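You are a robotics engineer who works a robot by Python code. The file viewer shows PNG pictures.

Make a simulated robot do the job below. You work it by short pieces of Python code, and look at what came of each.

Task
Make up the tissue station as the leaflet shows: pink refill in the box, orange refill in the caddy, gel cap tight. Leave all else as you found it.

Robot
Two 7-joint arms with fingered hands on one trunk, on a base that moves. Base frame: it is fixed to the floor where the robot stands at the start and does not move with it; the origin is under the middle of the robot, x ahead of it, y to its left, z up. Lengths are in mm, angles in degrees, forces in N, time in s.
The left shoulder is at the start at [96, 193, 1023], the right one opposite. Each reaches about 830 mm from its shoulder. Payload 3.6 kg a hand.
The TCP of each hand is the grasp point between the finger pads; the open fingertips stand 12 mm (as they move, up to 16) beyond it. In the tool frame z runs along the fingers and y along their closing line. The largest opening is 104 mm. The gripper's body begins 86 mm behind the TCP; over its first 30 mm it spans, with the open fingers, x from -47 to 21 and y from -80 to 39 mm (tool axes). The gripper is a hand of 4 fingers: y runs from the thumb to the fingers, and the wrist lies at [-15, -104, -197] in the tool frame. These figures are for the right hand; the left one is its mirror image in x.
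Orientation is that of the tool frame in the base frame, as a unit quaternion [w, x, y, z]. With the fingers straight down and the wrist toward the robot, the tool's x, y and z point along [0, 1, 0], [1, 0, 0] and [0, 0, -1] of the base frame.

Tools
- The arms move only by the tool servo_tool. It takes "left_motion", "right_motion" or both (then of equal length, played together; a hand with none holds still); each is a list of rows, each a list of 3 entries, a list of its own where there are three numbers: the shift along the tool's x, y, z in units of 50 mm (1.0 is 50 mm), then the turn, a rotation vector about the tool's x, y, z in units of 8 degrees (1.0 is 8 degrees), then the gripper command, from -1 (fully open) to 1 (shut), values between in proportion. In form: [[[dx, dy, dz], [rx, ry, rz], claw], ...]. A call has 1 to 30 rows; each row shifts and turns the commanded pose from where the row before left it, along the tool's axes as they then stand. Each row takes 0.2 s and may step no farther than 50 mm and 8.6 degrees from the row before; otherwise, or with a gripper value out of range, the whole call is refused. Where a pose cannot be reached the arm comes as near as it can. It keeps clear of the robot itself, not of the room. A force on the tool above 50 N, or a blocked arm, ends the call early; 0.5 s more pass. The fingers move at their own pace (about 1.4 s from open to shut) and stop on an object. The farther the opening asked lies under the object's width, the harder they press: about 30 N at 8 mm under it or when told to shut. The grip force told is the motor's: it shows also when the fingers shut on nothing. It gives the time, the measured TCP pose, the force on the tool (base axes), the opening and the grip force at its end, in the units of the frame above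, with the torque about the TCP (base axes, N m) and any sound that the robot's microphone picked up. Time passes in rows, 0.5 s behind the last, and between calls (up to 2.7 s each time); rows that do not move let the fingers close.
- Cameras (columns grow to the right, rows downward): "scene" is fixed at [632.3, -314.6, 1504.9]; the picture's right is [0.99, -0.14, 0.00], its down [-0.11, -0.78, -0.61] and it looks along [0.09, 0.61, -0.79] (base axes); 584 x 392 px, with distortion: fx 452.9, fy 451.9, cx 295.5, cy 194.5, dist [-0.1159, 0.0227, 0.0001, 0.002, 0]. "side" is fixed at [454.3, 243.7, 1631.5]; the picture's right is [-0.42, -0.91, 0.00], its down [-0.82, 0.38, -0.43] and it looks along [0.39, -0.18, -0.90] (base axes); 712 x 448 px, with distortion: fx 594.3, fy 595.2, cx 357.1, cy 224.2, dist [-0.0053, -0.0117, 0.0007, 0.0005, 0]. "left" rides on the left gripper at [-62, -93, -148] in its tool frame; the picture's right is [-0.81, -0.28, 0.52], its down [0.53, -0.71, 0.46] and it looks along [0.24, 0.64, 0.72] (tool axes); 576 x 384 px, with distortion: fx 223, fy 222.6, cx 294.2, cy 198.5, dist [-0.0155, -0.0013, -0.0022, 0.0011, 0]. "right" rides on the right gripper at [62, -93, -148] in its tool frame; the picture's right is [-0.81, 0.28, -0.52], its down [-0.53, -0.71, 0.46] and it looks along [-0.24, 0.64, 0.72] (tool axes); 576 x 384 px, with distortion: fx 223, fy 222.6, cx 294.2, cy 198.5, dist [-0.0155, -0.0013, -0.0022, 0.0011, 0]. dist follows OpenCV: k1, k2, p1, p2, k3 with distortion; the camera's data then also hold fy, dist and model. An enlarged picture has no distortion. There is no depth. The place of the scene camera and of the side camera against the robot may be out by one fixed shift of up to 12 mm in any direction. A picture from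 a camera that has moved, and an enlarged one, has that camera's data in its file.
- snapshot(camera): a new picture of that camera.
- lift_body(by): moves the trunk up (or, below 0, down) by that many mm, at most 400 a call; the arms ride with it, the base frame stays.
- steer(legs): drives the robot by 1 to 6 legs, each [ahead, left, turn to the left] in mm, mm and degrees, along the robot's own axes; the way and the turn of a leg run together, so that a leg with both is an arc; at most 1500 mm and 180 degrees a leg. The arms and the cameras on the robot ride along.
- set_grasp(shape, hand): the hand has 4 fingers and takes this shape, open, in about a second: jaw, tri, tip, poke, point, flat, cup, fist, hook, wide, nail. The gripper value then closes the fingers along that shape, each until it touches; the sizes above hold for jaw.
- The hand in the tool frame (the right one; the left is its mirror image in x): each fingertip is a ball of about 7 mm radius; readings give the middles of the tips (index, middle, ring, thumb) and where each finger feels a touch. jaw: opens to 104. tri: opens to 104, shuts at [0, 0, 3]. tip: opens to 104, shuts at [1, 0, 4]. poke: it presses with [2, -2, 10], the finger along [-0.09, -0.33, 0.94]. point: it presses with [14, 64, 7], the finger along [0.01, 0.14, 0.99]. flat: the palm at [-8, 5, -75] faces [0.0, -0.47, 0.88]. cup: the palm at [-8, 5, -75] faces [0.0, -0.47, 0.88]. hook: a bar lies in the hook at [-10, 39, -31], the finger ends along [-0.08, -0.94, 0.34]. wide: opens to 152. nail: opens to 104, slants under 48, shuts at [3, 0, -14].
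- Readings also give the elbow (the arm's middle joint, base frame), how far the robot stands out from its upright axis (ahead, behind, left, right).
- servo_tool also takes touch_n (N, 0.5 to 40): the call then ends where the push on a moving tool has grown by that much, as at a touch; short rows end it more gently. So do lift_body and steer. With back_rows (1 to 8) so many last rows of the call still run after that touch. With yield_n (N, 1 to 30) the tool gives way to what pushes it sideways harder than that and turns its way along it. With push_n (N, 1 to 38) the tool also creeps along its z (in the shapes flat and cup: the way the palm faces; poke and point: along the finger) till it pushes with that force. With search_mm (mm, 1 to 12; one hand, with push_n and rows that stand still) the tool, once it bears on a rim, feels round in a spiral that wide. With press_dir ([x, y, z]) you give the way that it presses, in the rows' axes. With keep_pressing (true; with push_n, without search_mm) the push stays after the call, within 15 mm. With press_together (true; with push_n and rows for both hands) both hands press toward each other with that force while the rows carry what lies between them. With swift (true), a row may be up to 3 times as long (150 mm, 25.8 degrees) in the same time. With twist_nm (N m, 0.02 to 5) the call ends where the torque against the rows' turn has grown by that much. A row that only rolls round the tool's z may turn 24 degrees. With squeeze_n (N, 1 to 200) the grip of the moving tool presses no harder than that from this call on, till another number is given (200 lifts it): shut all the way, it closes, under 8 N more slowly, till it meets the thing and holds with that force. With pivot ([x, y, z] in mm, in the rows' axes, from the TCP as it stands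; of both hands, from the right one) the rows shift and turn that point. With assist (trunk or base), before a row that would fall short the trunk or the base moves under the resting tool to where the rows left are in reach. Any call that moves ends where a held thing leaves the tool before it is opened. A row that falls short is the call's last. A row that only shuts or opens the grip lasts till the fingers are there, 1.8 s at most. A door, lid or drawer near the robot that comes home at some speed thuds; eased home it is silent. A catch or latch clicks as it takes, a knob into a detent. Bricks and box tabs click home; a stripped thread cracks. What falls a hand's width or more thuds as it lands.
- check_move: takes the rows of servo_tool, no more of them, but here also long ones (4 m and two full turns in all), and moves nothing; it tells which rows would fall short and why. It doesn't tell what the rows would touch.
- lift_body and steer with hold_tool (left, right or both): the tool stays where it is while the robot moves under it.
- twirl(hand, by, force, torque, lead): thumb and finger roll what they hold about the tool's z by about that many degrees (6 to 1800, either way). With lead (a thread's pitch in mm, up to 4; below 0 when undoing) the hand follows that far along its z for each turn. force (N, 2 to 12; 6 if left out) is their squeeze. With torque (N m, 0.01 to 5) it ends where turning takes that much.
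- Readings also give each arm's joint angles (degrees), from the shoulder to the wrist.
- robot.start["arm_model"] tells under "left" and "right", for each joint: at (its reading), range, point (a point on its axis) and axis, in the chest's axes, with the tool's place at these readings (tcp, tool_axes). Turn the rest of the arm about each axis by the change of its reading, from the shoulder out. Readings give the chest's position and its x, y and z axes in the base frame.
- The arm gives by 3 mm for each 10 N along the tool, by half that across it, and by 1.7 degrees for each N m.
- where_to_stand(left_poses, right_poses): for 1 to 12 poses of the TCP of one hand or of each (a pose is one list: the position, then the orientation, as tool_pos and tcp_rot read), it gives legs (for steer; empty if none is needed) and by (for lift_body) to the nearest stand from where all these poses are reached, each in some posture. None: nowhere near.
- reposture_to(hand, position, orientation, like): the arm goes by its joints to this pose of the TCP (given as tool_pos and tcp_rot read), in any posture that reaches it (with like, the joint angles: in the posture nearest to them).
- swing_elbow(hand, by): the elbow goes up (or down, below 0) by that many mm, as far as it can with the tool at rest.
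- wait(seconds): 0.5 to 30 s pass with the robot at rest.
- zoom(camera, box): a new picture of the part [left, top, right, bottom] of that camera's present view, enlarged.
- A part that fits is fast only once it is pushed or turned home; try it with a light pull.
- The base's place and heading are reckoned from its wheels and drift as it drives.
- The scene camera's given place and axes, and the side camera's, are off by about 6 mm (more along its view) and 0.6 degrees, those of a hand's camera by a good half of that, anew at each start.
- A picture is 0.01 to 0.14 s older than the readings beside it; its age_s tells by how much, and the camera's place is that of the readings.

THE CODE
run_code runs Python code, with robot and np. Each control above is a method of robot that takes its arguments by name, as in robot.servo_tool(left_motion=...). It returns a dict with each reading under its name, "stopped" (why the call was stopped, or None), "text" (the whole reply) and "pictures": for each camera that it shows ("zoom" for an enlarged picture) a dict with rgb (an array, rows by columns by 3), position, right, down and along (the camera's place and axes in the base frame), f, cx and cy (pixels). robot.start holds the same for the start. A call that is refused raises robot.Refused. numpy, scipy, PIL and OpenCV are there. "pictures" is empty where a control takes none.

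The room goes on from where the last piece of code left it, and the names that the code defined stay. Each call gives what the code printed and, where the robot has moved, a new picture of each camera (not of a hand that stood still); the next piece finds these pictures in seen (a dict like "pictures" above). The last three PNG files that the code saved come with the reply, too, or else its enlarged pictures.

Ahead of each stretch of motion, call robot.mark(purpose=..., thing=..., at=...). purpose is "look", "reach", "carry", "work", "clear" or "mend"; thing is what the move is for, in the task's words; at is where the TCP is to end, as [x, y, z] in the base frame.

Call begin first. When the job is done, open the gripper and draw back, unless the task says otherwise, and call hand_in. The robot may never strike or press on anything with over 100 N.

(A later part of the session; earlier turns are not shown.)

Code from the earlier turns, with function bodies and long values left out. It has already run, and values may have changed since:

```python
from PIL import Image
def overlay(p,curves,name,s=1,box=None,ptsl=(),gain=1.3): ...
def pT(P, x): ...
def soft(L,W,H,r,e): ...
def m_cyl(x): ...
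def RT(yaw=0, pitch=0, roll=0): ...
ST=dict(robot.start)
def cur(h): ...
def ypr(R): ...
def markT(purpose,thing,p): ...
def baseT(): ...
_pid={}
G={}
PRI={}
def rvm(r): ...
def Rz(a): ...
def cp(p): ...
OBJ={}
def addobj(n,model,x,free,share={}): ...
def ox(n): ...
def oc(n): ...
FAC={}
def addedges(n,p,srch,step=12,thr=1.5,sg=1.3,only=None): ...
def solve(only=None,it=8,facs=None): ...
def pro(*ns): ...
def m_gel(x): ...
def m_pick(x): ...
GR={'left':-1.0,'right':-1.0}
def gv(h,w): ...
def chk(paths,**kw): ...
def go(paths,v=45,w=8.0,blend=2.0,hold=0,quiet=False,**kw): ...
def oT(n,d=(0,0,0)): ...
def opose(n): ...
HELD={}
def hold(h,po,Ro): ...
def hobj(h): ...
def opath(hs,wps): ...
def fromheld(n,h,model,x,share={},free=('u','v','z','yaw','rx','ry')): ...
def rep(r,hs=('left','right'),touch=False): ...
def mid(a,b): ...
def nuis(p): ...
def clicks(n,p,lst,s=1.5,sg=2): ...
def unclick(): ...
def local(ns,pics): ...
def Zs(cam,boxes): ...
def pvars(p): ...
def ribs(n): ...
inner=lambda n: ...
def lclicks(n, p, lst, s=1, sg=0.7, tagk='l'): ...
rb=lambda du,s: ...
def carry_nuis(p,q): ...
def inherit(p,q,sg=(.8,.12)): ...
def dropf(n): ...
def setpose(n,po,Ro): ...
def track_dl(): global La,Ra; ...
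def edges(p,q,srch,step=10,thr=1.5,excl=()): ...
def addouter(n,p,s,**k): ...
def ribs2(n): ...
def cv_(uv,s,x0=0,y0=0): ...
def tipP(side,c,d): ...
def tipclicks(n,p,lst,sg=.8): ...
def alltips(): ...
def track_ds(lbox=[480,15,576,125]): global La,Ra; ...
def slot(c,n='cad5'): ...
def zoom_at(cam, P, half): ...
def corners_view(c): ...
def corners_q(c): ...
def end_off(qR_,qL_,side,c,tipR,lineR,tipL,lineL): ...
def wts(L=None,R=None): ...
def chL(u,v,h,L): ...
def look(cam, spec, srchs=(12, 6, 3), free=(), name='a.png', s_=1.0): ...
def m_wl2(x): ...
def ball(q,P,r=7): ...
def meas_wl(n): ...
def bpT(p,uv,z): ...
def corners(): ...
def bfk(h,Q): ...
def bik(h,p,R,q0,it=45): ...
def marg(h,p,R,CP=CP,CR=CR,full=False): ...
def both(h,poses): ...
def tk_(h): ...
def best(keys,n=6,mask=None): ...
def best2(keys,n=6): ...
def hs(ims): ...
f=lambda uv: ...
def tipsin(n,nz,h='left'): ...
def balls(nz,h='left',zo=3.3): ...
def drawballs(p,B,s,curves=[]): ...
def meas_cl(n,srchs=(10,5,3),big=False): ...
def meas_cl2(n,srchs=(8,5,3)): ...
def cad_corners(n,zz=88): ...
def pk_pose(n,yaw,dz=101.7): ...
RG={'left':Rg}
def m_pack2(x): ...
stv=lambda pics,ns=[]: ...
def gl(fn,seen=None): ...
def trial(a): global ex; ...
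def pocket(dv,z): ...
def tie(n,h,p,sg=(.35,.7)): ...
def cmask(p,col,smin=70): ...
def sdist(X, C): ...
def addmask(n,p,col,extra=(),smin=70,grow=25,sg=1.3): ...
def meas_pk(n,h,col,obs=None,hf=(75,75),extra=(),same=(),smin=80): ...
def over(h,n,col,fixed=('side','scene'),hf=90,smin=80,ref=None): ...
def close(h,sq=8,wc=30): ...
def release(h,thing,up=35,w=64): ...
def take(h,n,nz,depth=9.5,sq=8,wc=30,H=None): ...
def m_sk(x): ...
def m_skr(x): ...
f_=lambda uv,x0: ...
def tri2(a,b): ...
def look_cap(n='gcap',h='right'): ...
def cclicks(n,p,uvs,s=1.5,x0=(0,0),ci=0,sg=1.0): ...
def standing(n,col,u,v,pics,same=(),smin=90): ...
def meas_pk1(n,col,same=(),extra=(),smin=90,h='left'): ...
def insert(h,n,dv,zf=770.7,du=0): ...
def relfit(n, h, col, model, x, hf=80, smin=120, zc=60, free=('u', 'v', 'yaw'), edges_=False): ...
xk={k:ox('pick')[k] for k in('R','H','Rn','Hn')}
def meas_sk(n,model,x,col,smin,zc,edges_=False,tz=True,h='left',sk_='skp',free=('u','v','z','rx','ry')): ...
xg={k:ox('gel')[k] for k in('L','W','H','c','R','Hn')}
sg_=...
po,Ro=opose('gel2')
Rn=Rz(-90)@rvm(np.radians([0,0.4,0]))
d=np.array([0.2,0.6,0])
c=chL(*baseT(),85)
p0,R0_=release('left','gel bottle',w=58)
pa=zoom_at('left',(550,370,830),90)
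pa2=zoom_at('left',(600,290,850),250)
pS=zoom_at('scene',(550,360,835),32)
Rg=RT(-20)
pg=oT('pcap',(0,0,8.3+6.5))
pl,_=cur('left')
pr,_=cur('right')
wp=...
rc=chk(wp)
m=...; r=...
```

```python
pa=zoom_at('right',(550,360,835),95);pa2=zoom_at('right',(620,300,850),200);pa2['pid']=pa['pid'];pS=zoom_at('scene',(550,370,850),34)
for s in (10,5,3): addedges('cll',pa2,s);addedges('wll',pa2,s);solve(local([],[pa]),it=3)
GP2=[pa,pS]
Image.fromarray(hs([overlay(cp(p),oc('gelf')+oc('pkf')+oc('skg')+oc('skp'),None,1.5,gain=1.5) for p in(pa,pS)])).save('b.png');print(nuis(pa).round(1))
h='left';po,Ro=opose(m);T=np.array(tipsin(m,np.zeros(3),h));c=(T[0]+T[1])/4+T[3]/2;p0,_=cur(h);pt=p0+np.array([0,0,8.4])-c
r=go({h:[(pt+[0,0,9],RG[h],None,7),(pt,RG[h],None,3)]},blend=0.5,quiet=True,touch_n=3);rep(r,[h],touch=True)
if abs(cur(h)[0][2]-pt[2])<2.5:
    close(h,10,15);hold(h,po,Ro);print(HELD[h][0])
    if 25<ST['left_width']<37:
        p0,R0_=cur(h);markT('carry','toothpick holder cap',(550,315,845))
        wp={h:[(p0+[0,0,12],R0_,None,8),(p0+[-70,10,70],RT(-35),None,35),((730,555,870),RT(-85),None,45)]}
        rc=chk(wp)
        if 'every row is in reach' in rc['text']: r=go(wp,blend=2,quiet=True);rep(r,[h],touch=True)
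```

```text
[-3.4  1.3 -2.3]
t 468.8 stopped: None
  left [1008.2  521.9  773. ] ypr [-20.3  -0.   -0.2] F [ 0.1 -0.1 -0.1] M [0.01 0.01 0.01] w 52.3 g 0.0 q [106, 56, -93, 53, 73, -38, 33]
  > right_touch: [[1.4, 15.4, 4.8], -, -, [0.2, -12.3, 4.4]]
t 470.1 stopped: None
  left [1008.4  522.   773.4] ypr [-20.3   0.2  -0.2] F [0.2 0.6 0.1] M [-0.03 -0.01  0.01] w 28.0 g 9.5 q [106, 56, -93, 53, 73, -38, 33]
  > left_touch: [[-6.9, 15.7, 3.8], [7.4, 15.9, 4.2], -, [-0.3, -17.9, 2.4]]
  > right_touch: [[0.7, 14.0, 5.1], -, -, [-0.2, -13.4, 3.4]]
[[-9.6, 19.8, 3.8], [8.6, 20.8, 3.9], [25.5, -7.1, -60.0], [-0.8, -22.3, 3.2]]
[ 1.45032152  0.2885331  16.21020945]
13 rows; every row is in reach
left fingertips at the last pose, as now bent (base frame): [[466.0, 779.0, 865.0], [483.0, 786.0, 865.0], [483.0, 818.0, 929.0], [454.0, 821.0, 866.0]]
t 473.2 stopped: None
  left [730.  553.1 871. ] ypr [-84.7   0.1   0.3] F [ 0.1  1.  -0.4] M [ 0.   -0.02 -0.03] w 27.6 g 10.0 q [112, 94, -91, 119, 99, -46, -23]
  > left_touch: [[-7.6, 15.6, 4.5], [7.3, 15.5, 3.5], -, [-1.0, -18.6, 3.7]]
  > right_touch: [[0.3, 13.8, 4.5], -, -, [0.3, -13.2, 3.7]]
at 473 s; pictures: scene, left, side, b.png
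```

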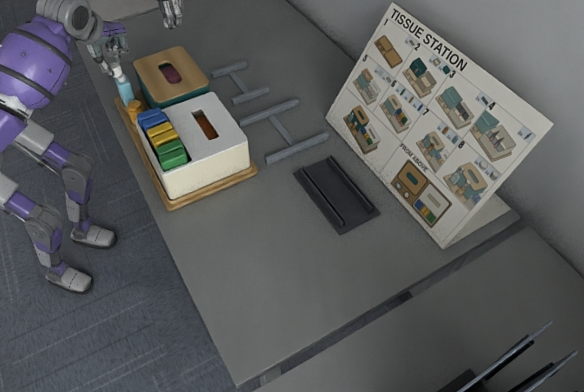

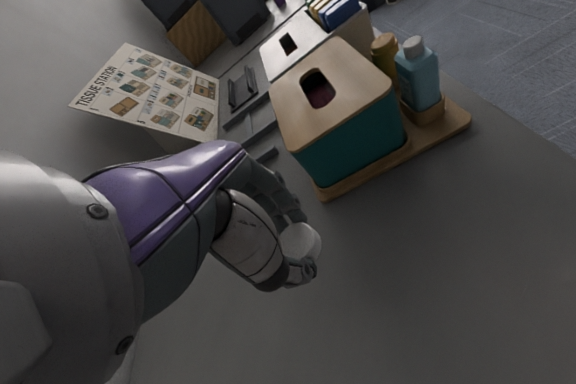

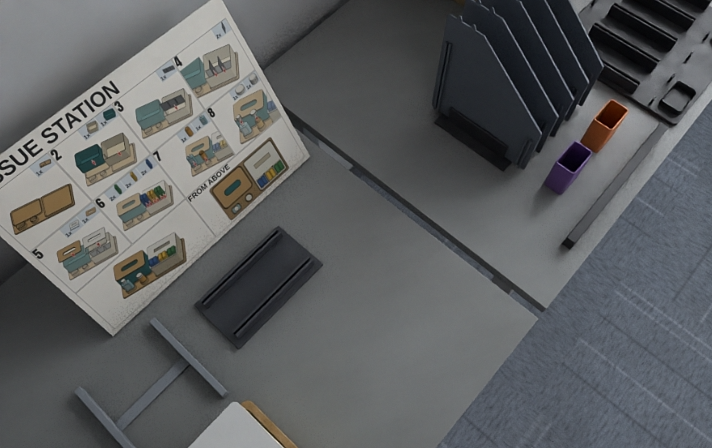

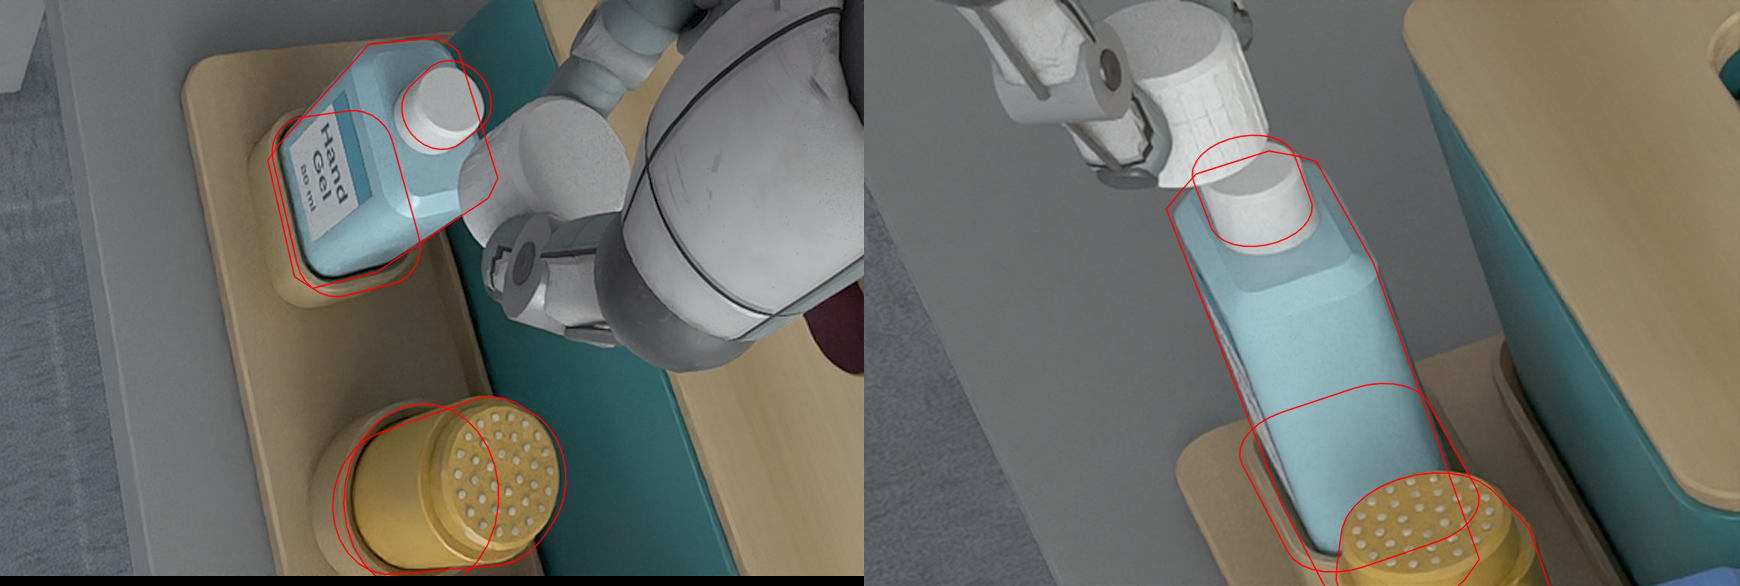

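```python
pL=zoom_at('left',(550,398,850),40);pL2=zoom_at('left',(640,300,850),130);pL2['pid']=pL['pid']
for s in (10,5,3): addedges('cll',pL2,s);addedges('wll',pL2,s);solve(local([],[pL]),it=3)
def m_neck(x): return [('hull',pT(soft(2*x['R'],2*x['R'],x['H'],x['R']-.01,x['e']),x))]
addobj('neck',m_neck,dict(u=550,v=399,z=850,yaw=0,R=9.5,H=12.6,e=1.2,rx=0,ry=0),['u','v','z','R'])
pRn=zoom_at('right',(550,398,857),30);pRn['pid']=GP2[0]['pid'];pSn=zoom_at('scene',(547,385,885),20)
xc={k:ox('gcap')[k] for k in('R','H','e')};xc['e']=1.5
fromheld('gc2','right',m_cyl,xc,free=('u','v','z','rx','ry'))
for k,d in zip('uvz',nuis(GP2[0])): G['gc2.'+k]+=d
pRc=zoom_at('right',oT('gc2',(0,0,10)),36);pRc['pid']=pRn['pid']
Image.fromarray(np.vstack([hs([overlay(cp(p),oc('neck')+oc('gc2'),None,1.4,gain=1.3)[:537,:806] for p in ps_]) for ps_ in[(pL,pRn),(pSn,pRc)]])).save('a.png')
```

```text
at 473 s; pictures: a.png
```

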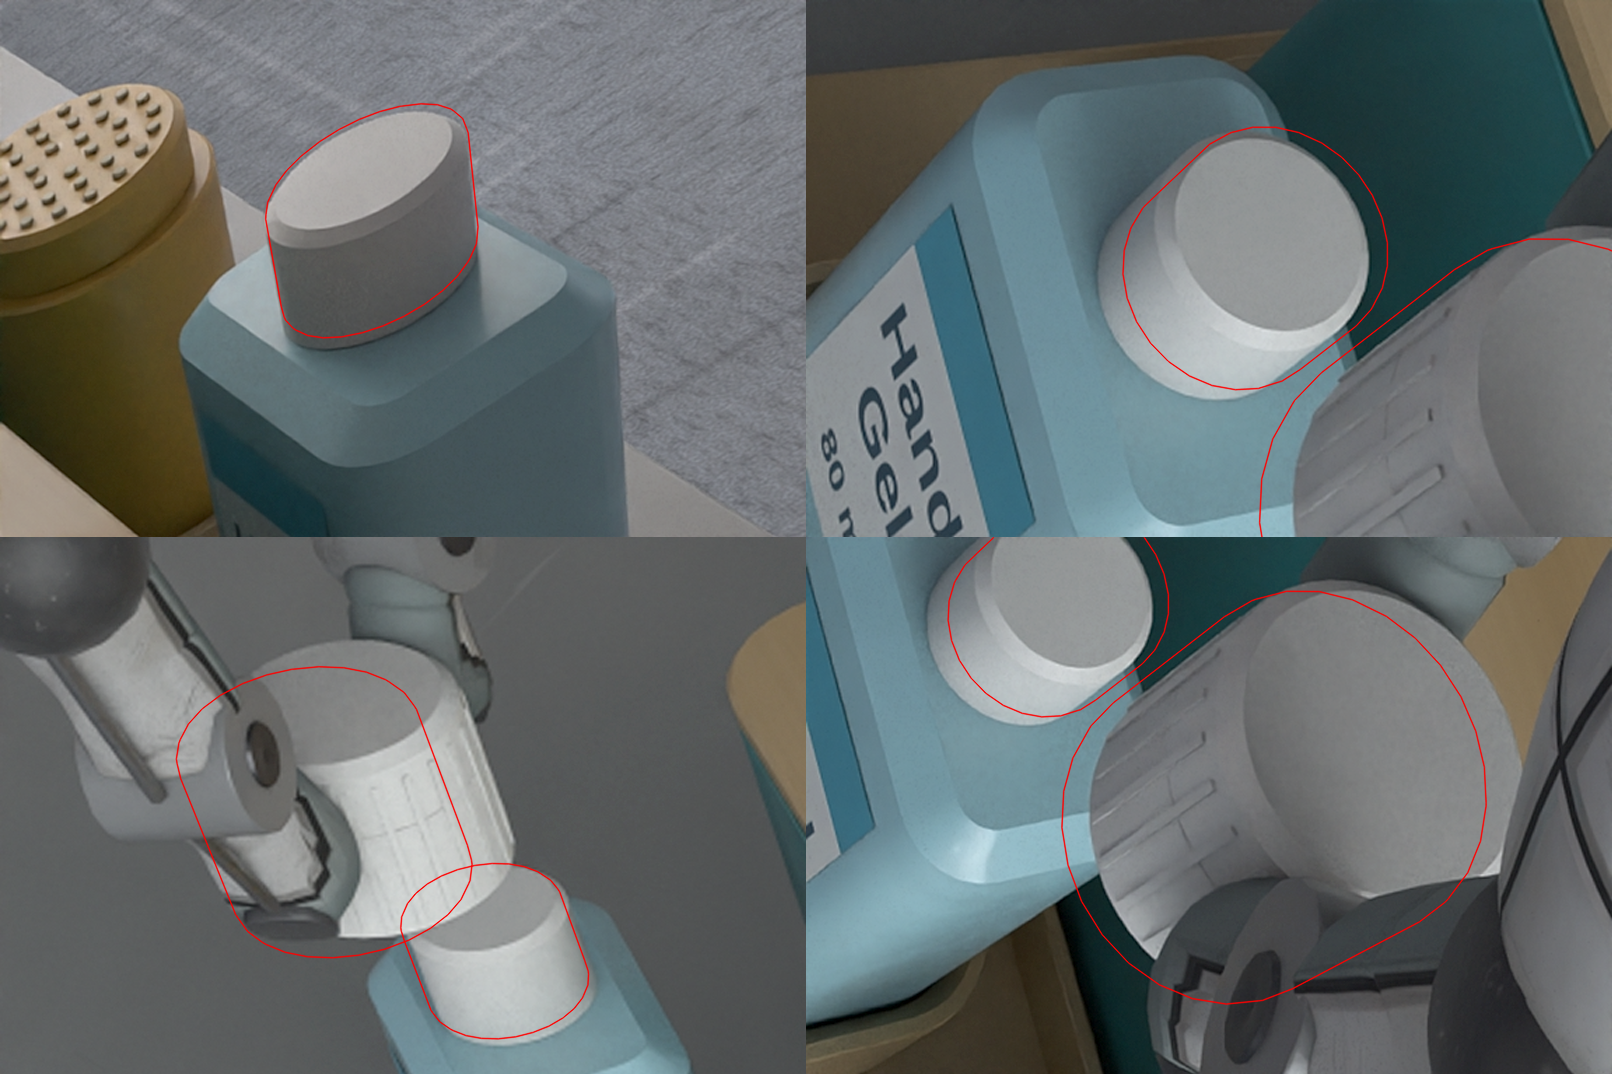

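```python
OBJ['neck']['fix']['H']=13.0;G['neck.z']=849.3
cclicks('neck',pL,[(268,222),(330,146),(420,110),(467,150),(478,240),(410,322),(325,349),(281,310)],s=1.4,sg=1.5)
cclicks('neck',pRn,[(1098,280),(1140,190),(1245,135),(1368,260),(1330,345),(1215,399),(1140,370)],s=1.4,x0=(806,0),sg=1.5)
cclicks('neck',pSn,[(570,900),(596,990),(560,1027),(500,1044),(440,1025),(407,945),(530,866)],s=1.4,x0=(0,537),sg=1.5)
cclicks('gc2',pSn,[(245,668),(350,639),(445,665),(490,760),(514,850),(460,910),(360,937)],s=1.4,x0=(0,537),sg=1.5)
cclicks('gc2',pRc,[(1090,815),(1115,725),(1200,650),(1330,580),(1450,630),(1522,775),(1150,958),(1110,900)],s=1.4,x0=(806,537),sg=1.5)
for k in [k for k,F in FAC.items() if F.get('p') is GP2[0] or F.get('p') is GP2[1]]: FAC.pop(k)
solve(local(['neck','gc2'],[pRn,pL]),it=10)
for p in(pSn,pRc): addedges('gc2',p,4)
for p in(pL,pRn,pSn): addedges('neck',p,4)
solve(local(['neck','gc2'],[pRn,pL]),it=6);pro('neck','gc2');print(nuis(pRn).round(1),nuis(pL).round(1))
po,Ro=opose('gc2');p,R=cur('right');print('in tool',(R.T@(po-p-nuis(pRn))).round(1))
Image.fromarray(np.vstack([hs([overlay(cp(p),oc('neck')+oc('gc2'),None,1.4,gain=1.3)[:537,:806] for p in ps_]) for ps_ in[(pL,pRn),(pSn,pRc)]])).save('a.png')
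```

```text
neck {'u': '550.5±0.1', 'v': '398.5±0.2', 'z': '849.2±0.1', 'R': '9.5±0.0'} [('le', 43, 0.88), ('ri', 49, 0.92), ('sc', 30, 0.73)]
gc2 {'u': '540.2±0.1', 'v': '366.6±0.3', 'z': '893.5±0.2', 'rx': '0.5±0.3', 'ry': '0.1±0.5'} [('sc', 54, 0.41), ('ri', 65, 0.49)]
[ 2.2  3.4 -2.2] [-2.2 -1.5 -1.3]
in tool [-0.  -1.5 18.3]
at 473 s; pictures: a.png
```

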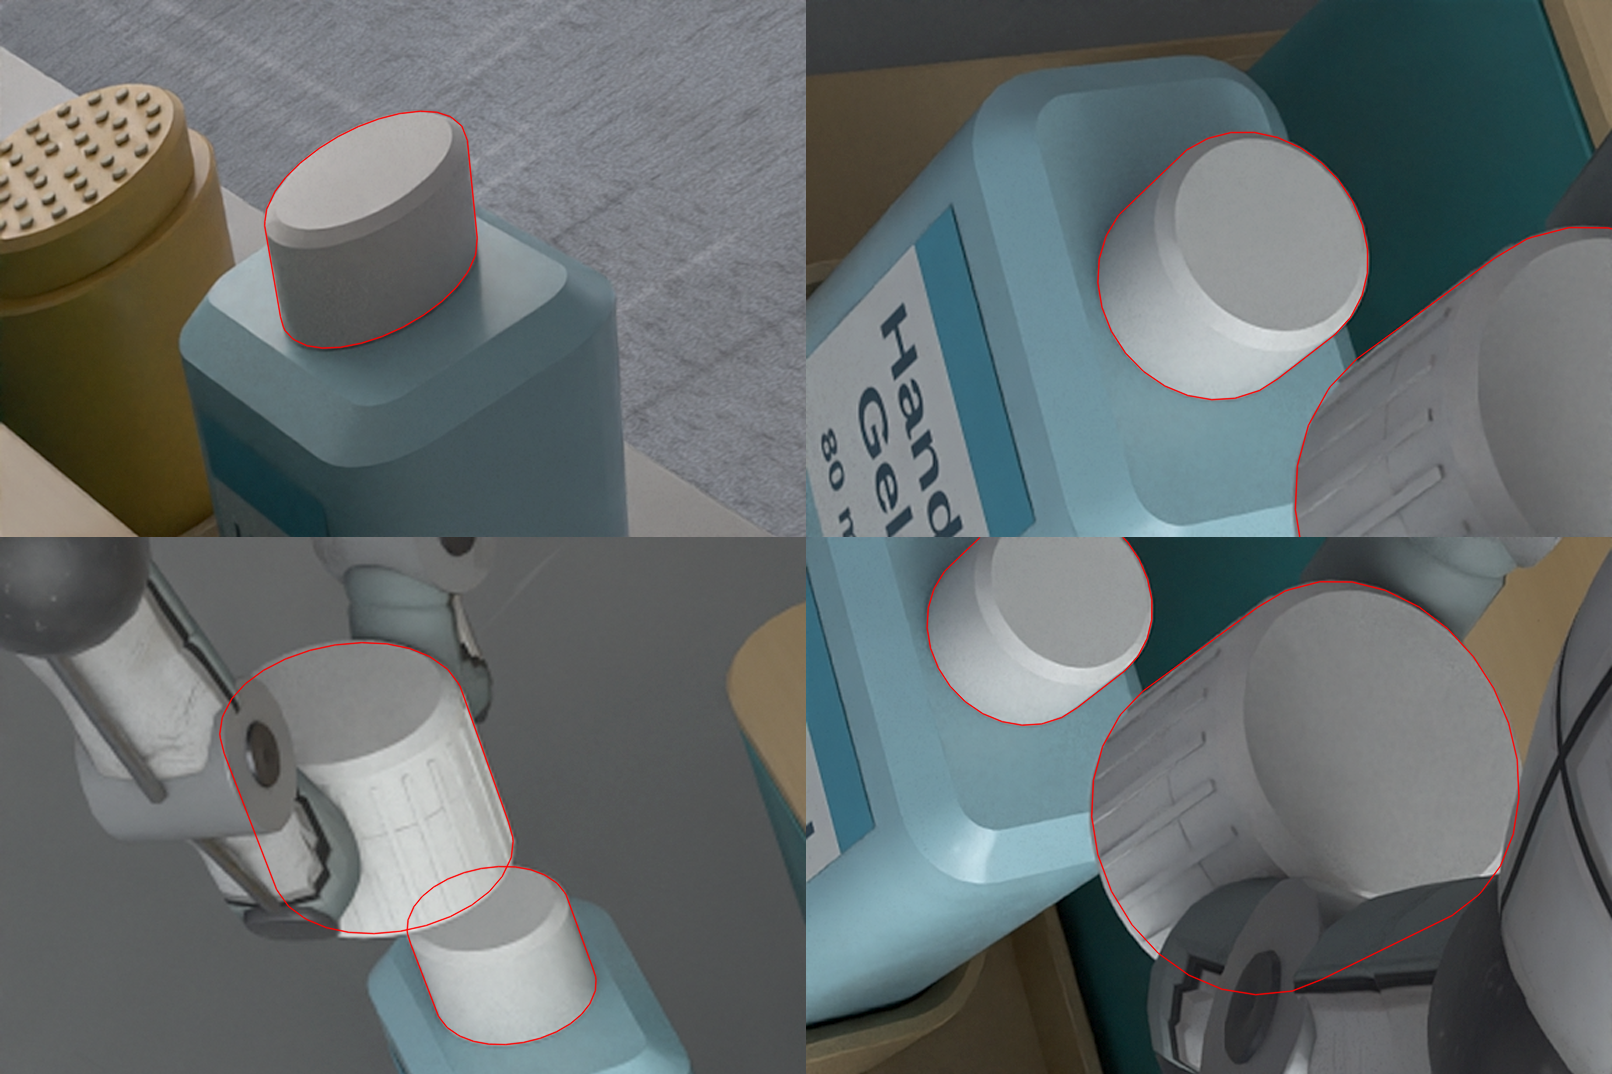

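```python
hold('right',*opose('gc2'));nk=oT('neck');markT('carry','gel cap',nk+[0,0,22])
r=go(opath(['right'],[(nk+[-1,-3,30],Rz(0),None,16),(nk+[0,0,17.5],Rz(0),None,7)]),blend=1.5,hold=1,quiet=True);rep(r,['right'],touch=True)
def meas_gc(n,srchs=(12,7,4,3)):
    fromheld(n,'right',m_cyl,xc,free=('u','v','z','rx','ry'));c=oT(n,(0,0,3))
    a=zoom_at('left',c,36);a['pid']=pL['pid'];b=zoom_at('scene',c,18);d=zoom_at('right',c,40);inherit(d,pRn,(1.5,.25))
    d2=zoom_at('right',(570,360,830),110);d2['pid']=d['pid']
    for s in srchs:
        for p in(a,b,d): addedges(n,p,s)
        addedges('wll',d2,min(s,6));addedges('pkf',d2,min(s,6))
        solve(local([n],[d]),it=4)
    pro(n);print('to neck',(oT(n)-oT('neck')).round(1),nuis(d).round(1))
    Image.fromarray(np.vstack([hs([overlay(cp(p),oc('neck')+oc(n)+oc('pkf')+oc('wll'),None,1.4,gain=1.3)[:537,:806] for p in ps_]) for ps_ in[(a,b),(d,d2)]])).save('a.png');return a,b,d
pkS=zoom_at('scene',oT('pkf',(0,0,60)),18);pkL=zoom_at('left',oT('pkf',(0,0,60)),30);pkL['pid']=pL['pid']
for s in(8,4,3):
    for p in(pkS,pkL,GP2[0]): addedges('pkf',p,s)
    solve(local(['pkf'],[]),it=4)
pro('pkf')
a,b,d=meas_gc('gc3')
```

```text
t 475.6 stopped: None
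  right [549.  398.2 886. ] ypr [ 0.3  0.6 -0.9] F [-0.7 -0.3  0.1] M [0.04 0.01 0.03] w 20.5 g 6.5 q [92, 16, -70, 126, 41, -92, 49]
  > left_touch: [[-7.1, 16.2, 4.1], [7.4, 15.4, 4.8], -, [-0.4, -18.5, 3.2]]
  > right_touch: [[0.3, 15.0, 4.8], -, -, [-0.6, -12.5, 3.1]]
pkf {'u': '550.8±0.0', 'v': '315.4±0.1', 'z': '767.2±0.1'} [('sc', 52, 0.81), ('le', 34, 0.29), ('ri', 22, 0.73)]
gc3 {'u': '550.6±0.1', 'v': '398.0±0.1', 'z': '866.1±0.1', 'rx': '-2.0±0.4', 'ry': '0.6±0.4'} [('le', 34, 0.5), ('sc', 35, 0.34), ('ri', 23, 0.39)]
to neck [ 0.1 -0.5 16.8] [ 2.9 -0.9 -2.5]
at 476 s; pictures: scene, right, side, a.png
```

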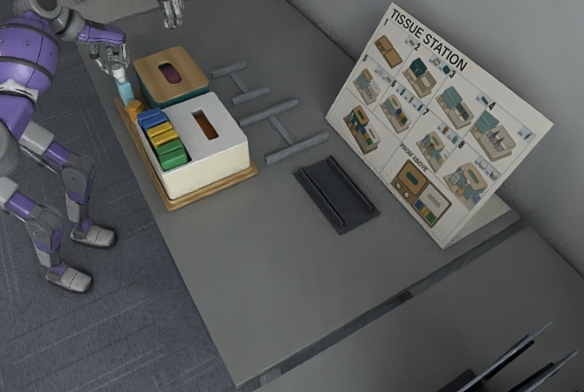

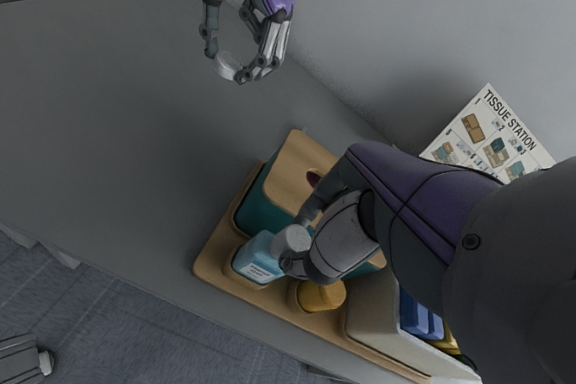

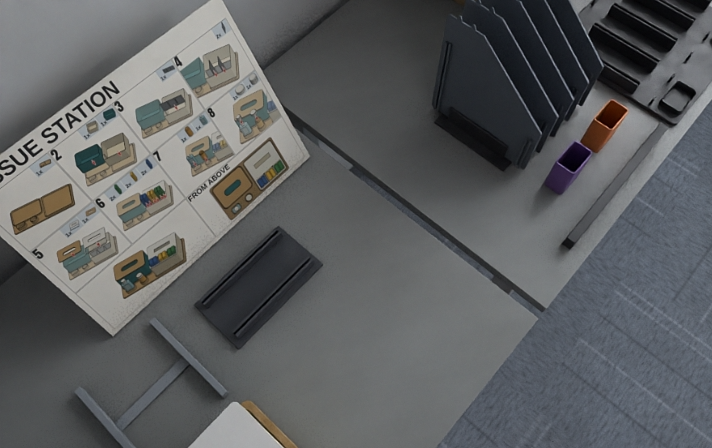

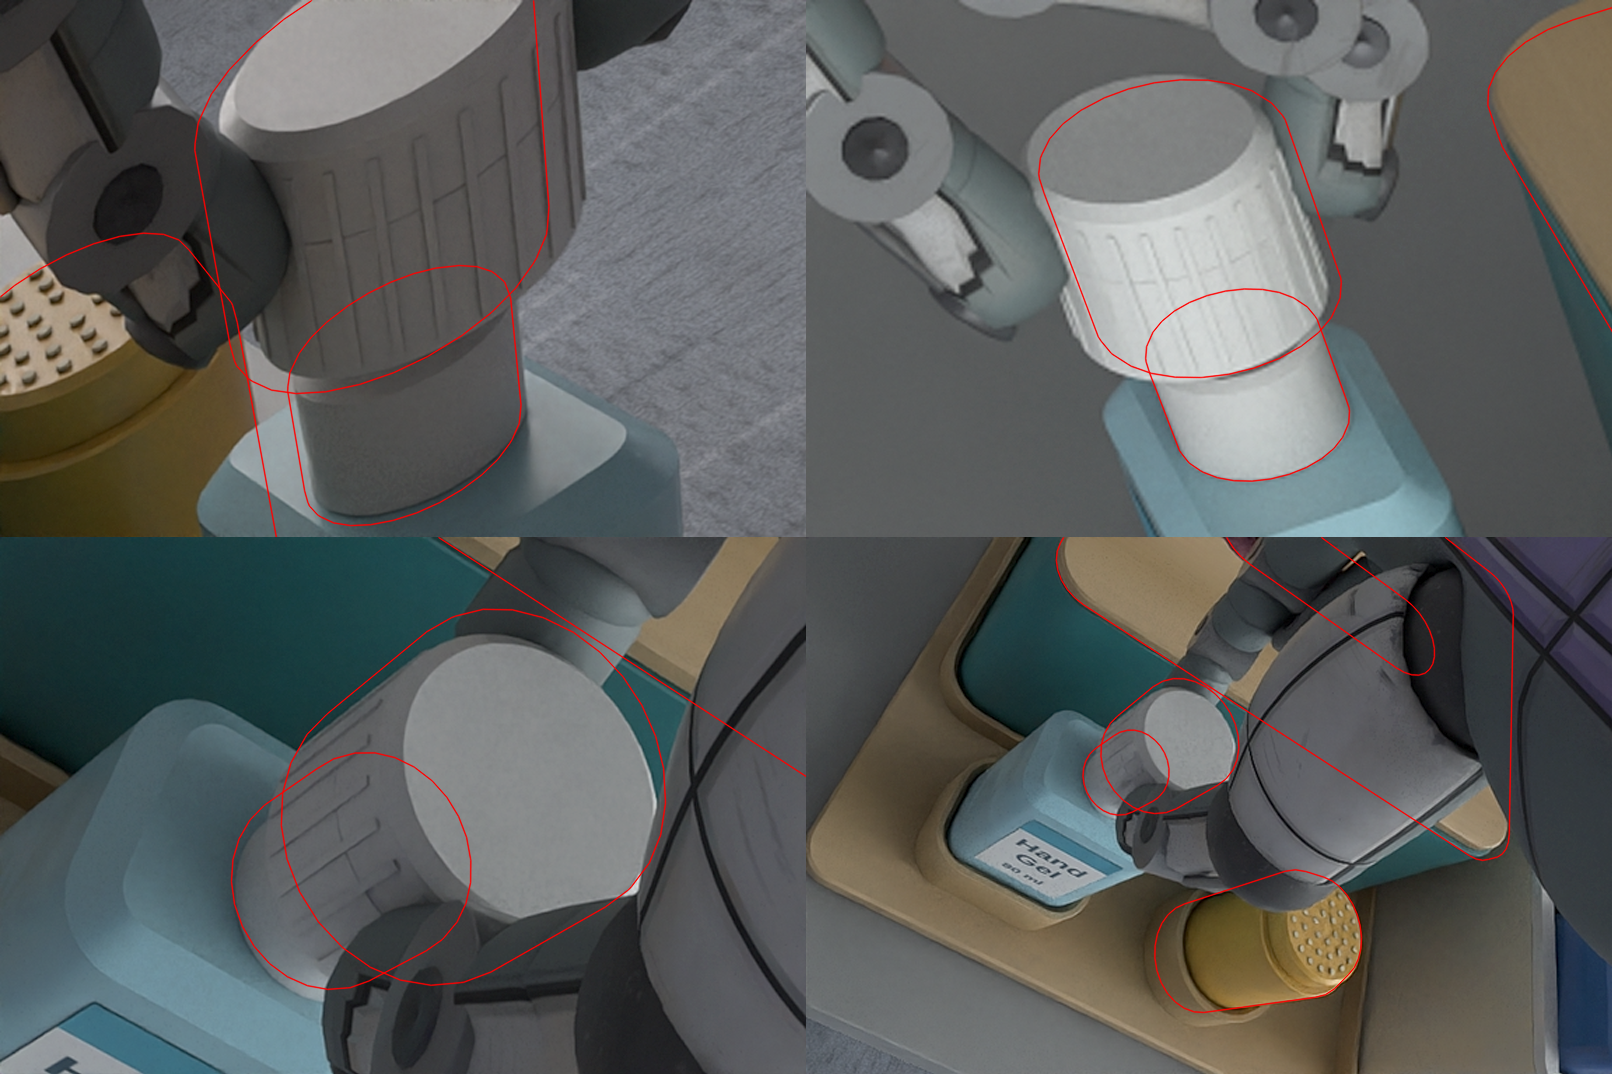

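```python
for k in [k for k in FAC if k[0]=='gc3']: FAC.pop(k)
_pid[0]+=1 if isinstance(_pid,list) else 0
a['pid']=zoom_at('left',nk,60)['pid'];print(a['pid'],pL['pid'])
if a['pid']==pL['pid']:
    for k in [k for k,F in FAC.items() if F.get('p') is not None and F['p'].get('pid')==pL['pid']]: FAC.pop(k)
inherit(a,pL,(1,.2))
cclicks('gc3',a,[(218,125),(255,330),(300,378),(400,373),(500,312),(560,245),(583,200),(578,80)],s=1.4,sg=1.5)
cclicks('neck',a,[(300,430),(316,497),(360,516),(460,485),(526,410),(520,330)],s=1.4,sg=1.5)
cclicks('gc3',b,[(1028,160),(1090,90),(1180,74),(1270,115),(1305,215),(1328,295),(1280,352),(1190,380),(1110,368),(1065,300)],s=1.4,x0=(806,0),sg=1.5)
cclicks('gc3',d,[(400,665),(480,634),(590,672),(655,810),(285,765),(266,850)],s=1.4,x0=(0,537),sg=2)
solve(local(['gc3'],[a,d]),it=10);pro('gc3');print('to neck',(oT('gc3')-oT('neck')).round(1),nuis(d).round(1))
Image.fromarray(hs([overlay(cp(p),oc('neck')+oc('gc3'),None,1.1,gain=1.3) for p in (a,b,d)])).save('a.png')
```

```text
Traceback (most recent call last):
  File "code199", line 2, in <module>
    _pid[0]+=1 if isinstance(_pid,list) else 0
    ~~~~^^^
KeyError: 0
at 476 s; pictures: none, as the robot has not moved
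```

```python
a['pid']=9001;inherit(a,pL,(1,.2))
cclicks('gc3',a,[(218,125),(255,330),(300,378),(400,373),(500,312),(560,245),(583,200),(578,80)],s=1.4,sg=1.5)
cclicks('neck',a,[(300,430),(316,497),(360,516),(460,485),(526,410),(520,330)],s=1.4,sg=1.5)
cclicks('gc3',b,[(1028,160),(1090,90),(1180,74),(1270,115),(1305,215),(1328,295),(1280,352),(1190,380),(1110,368),(1065,300)],s=1.4,x0=(806,0),sg=1.5)
cclicks('gc3',d,[(400,665),(480,634),(590,672),(655,810),(285,765),(266,850)],s=1.4,x0=(0,537),sg=2)
solve(local(['gc3'],[a,d]),it=10);pro('gc3');print('to neck',(oT('gc3')-oT('neck')).round(1),nuis(d).round(1))
Image.fromarray(hs([overlay(cp(p),oc('neck')+oc('gc3'),None,1.1,gain=1.3) for p in (a,b,d)])).save('a.png')
```

```text
gc3 {'u': '549.1±0.2', 'v': '400.0±0.3', 'z': '865.7±0.1', 'rx': '1.8±1.1', 'ry': '1.6±0.8'} []
to neck [-1.5  1.4 16.5] [ 4.4  1.4 -2.1]
at 476 s; pictures: a.png
```

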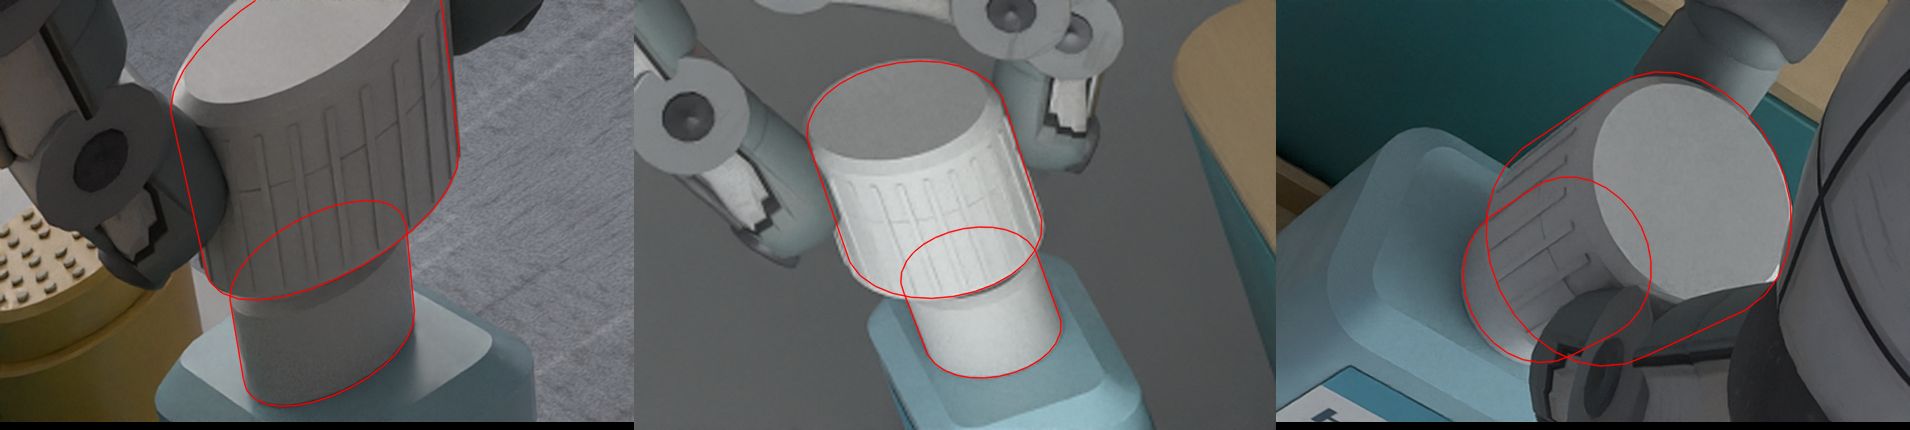

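```python
p0,R0_=cur('right');t=p0+[1.5,-1.2,0];Rl=RT(0,0.2,0.2);zc0=p0[2]-16.5
r=go({'right':[(t+[0,0,-1.2],Rl,None,1.2),(t+[0,0,-17],Rl,None,1.6)]},blend=0.3,quiet=True,touch_n=2.5);rep(r,['right'],touch=True)
print('cap over shoulder',(cur('right')[0][2]-zc0).round(1),(cur('right')[0]-t).round(1))
def capview():
    c=oT('neck',(0,0,14));o=[zoom_at('left',c,36),zoom_at('scene',c,18),zoom_at('right',c,45)];o[0]['pid']=9001
    Image.fromarray(hs([overlay(cp(p),[],None,1.1,gain=1.3) for p in o])).save('a.png');return o
o=capview()
```

```text
t 478.3 stopped: stopped in row 11 (right hand): the force on the tool changed by as much as was asked; the commanded pose now 
  right [550.7 397.4 876.1] ypr [-0.2 -0.   0.3] F [ 0.6 -0.5  1.3] M [-0.   -0.05  0.02] w 20.6 g 7.1 q [91, 17, -70, 125, 40, -91, 49]
t 478.3 stopped: stopped in row 11 (right hand): the force on the tool changed by as much as was asked; the commanded pose now 
  right [550.7 397.4 876.1] ypr [-0.2 -0.   0.3] F [ 0.6 -0.5  1.3] M [-0.   -0.05  0.02] w 20.6 g 7.1 q [91, 17, -70, 125, 40, -91, 49]
  > left_touch: [[-7.1, 16.8, 3.7], [7.1, 16.8, 4.3], -, [-1.6, -18.3, 2.6]]
  > right_touch: [[-0.9, 14.0, 3.5], -, -, [-0.2, -12.9, 3.2]]
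cap over shoulder 6.6 [ 0.2  0.4 -9.9]
at 478 s; pictures: scene, right, side, a.png
```

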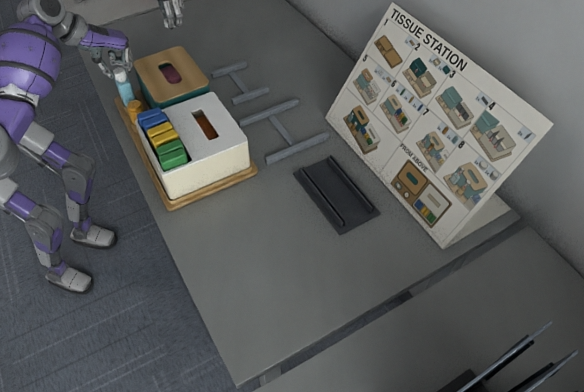

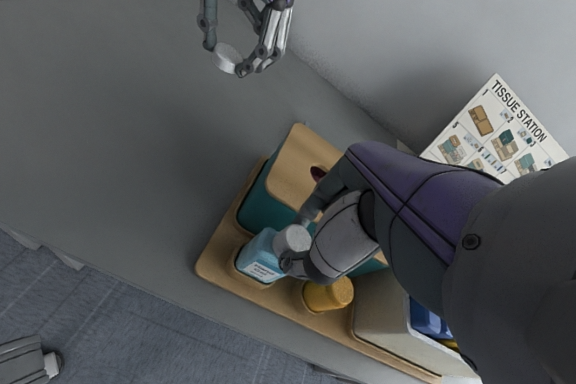

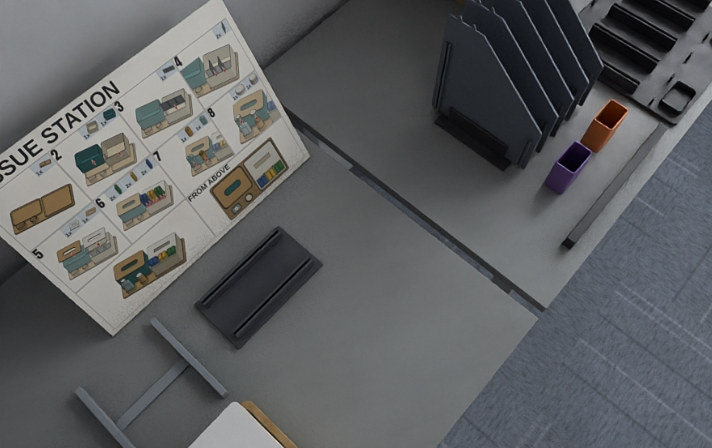

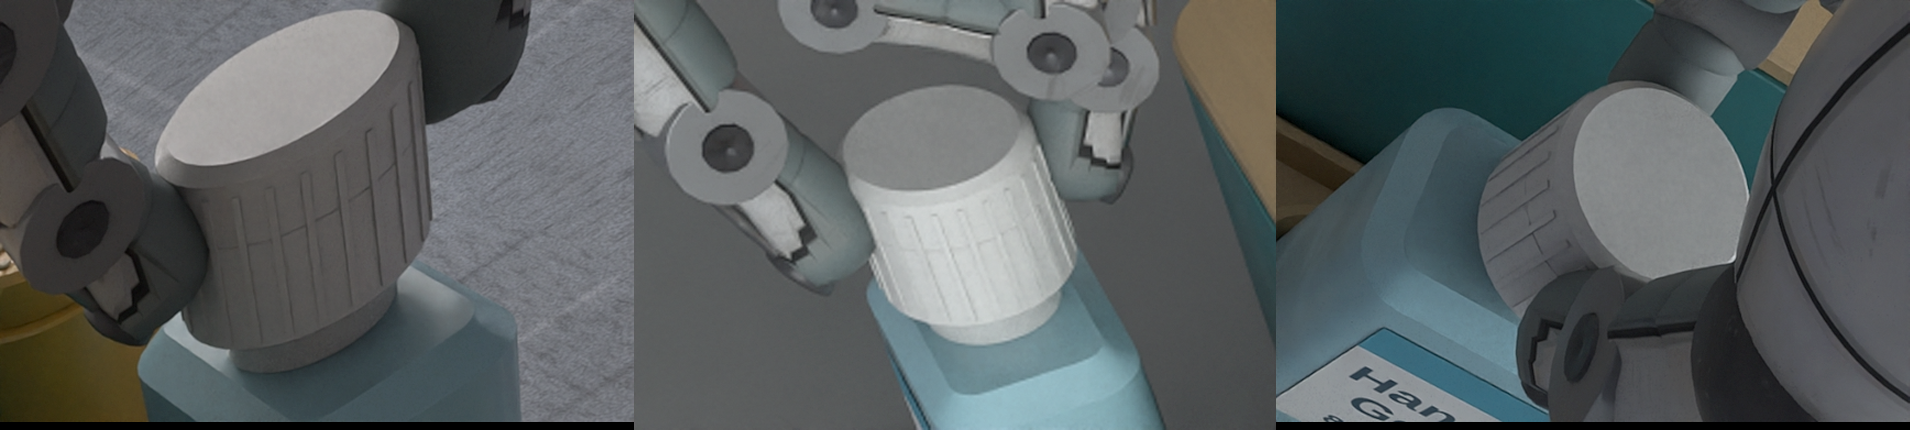

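```python
markT('work','gel cap',cur('right')[0]-[0,0,5])
r=robot.twirl(hand='right',by=540,force=7,torque=0.2,lead=3);rep(r,['right'],touch=True);print(r['stopped']);print([k for k in r if k not in ST or 'roll' in k]);print(r['text'][-900:])
o=capview()
```

```text
t 531.0 stopped: the twist at the wrist rose to the torque asked for
  right [550.6 397.9 870.2] ypr [19.6  0.3  0.2] F [ 0.6 -0.1  0.7] M [-0.01  0.04  0.02] w 42.3 g 0.0 q [92, 21, -70, 121, 53, -78, 27]
  > left_touch: [[-7.2, 15.3, 4.5], [8.4, 16.5, 4.1], -, [-0.1, -18.9, 3.5]]
  > fingers rolled: 538.0
  > strokes: 14
  > stopped: the twist at the wrist rose to the torque asked for
the twist at the wrist rose to the torque asked for
['fingers rolled']
6.5, 4.1], -, [-0.1, -18.9, 3.5]]
left_joint angles: [112.6, 94.3, -90.4, 119.0, 99.4, -46.1, -22.6]
left_elbow: [205.7, 1081.4, 1113.7]
right_tool_pos: [361.1, 587.0, 870.2]
right_tcp_rot: [-0.001, 0.4, 0.917, 0.003]
right_ft_force: [0.6, 0.2, 0.7]
right_moment: [-0.02, 0.03, 0.02]
right_width: 42.3
right_grasp_force: 0.0
right_shape: tip
right_fingertips: [[-0.1, 29.1, 3.6], [-7.7, -4.1, -46.6], [-25.1, -7.6, -56.3], [-0.4, -30.0, 3.4]]
right_joint angles: [92.3, 20.8, -69.5, 121.2, 53.0, -77.9, 27.4]
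right_elbow: [182.6, 252.5, 974.6]
trunk travel left (down, up): [-347.0, 190.0]
robot x, y, heading: [-49.5, 635.3, -20.4]
stands out: [479.0, 274.0, 568.0, 343.0]
chest position: [11.1, 612.7, 1124.3]
chest axes: [[0.7976, -0.293, -0.5272], [0.3448, 0.9387, -0.0001], [0.4949, -0.1817, 0.8497]]
fingers rolled: 538.0
strokes: 14
stopped: the twist at the wrist rose to the torque asked for
at 531 s; pictures: scene, right, side, a.png
```

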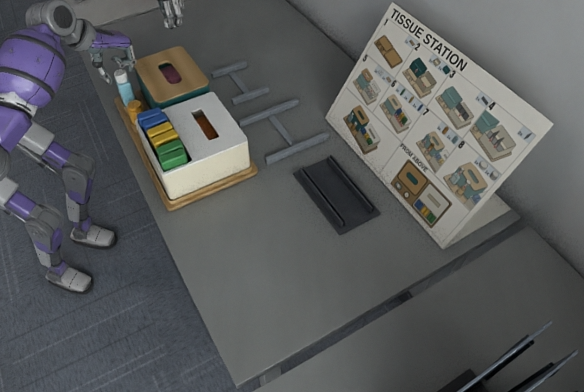

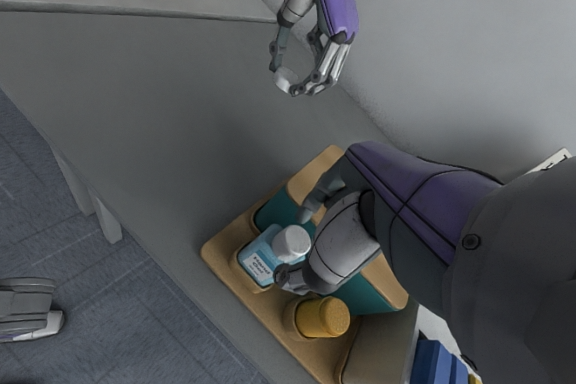

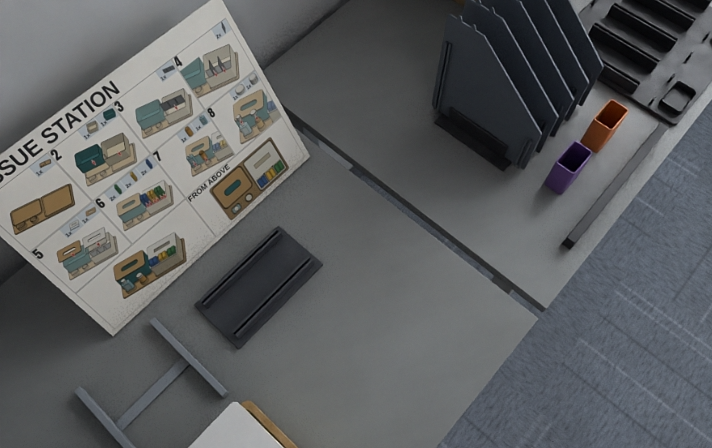

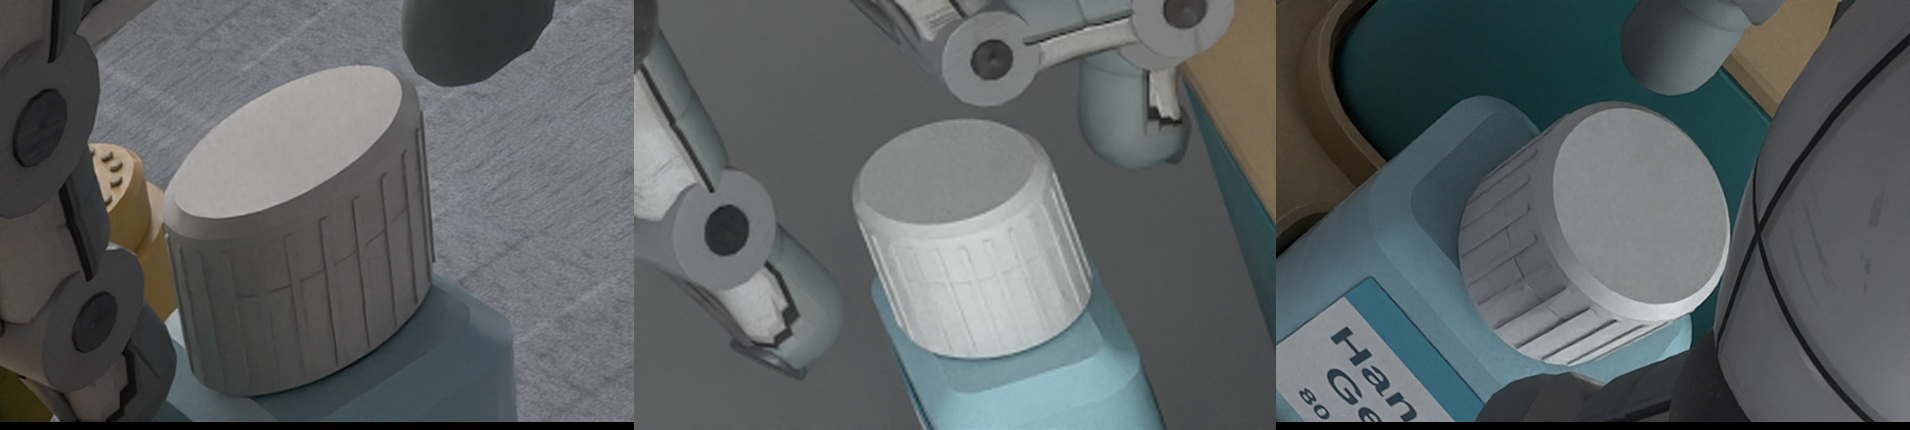

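```python
GR['right']=gv('right',42)
c=oT('neck',(0,0,11));before=[zoom_at('left',c,26),zoom_at('scene',c,14)]
r=close('right',26,5);y0=ypr(cur('right')[1])[0]
rows=[[[0,0,0],[0,0,0.25],GR['right']]]*14
r=robot.servo_tool(right_motion=rows,twist_nm=0.45);rep(r,['right'],touch=True);print('turned',ypr(cur('right')[1])[0]-y0,ST['right_fingertips'])
after=[zoom_at('left',c,26),zoom_at('scene',c,14)]
Image.fromarray(np.vstack([hs([overlay(cp(p),[],None,1.3,gain=1.2) for p in o_]) for o_ in(before,after)])).save('a.png')
```

```text
t 532.3 stopped: None
  right [550.7 397.7 870.1] ypr [19.6  0.3  0.2] F [ 0.4  0.1 -0.5] M [-0.01 -0.05 -0.01] w 17.2 g 26.6 q [92, 21, -70, 121, 53, -78, 27]
  > left_touch: [[-6.2, 15.7, 3.6], [8.7, 16.2, 3.8], -, [0.1, -17.6, 2.9]]
  > right_touch: [[1.2, 11.2, 4.2], -, -, [-0.5, -13.8, 3.0]]
[[0.3, 15.5, 4.2], [-8.1, -3.2, -52.2], [-25.1, -7.1, -60.9], [0.2, -19.6, 3.0]]
t 536.8 stopped: None
  right [550.2 394.2 872.4] ypr [-8.3 -0.1  0.1] F [-0.1 -5.7  1.6] M [-0.01 -0.07  0.18] w 15.0 g 26.2 q [91, 15, -72, 125, 36, -96, 57]
  > left_touch: [[-6.1, 15.4, 4.6], [8.0, 16.0, 4.2], -, [0.1, -18.7, 3.3]]
  > right_touch: [[2.4, 10.7, 5.0], -, -, [5.1, -13.2, 3.0]]
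turned -27.9128260153728 [[0.6, 13.8, 3.4], [-9.0, -3.1, -58.9], [-25.0, -5.1, -64.7], [3.1, -17.6, 3.9]]
at 537 s; pictures: scene, right, side, a.png
```

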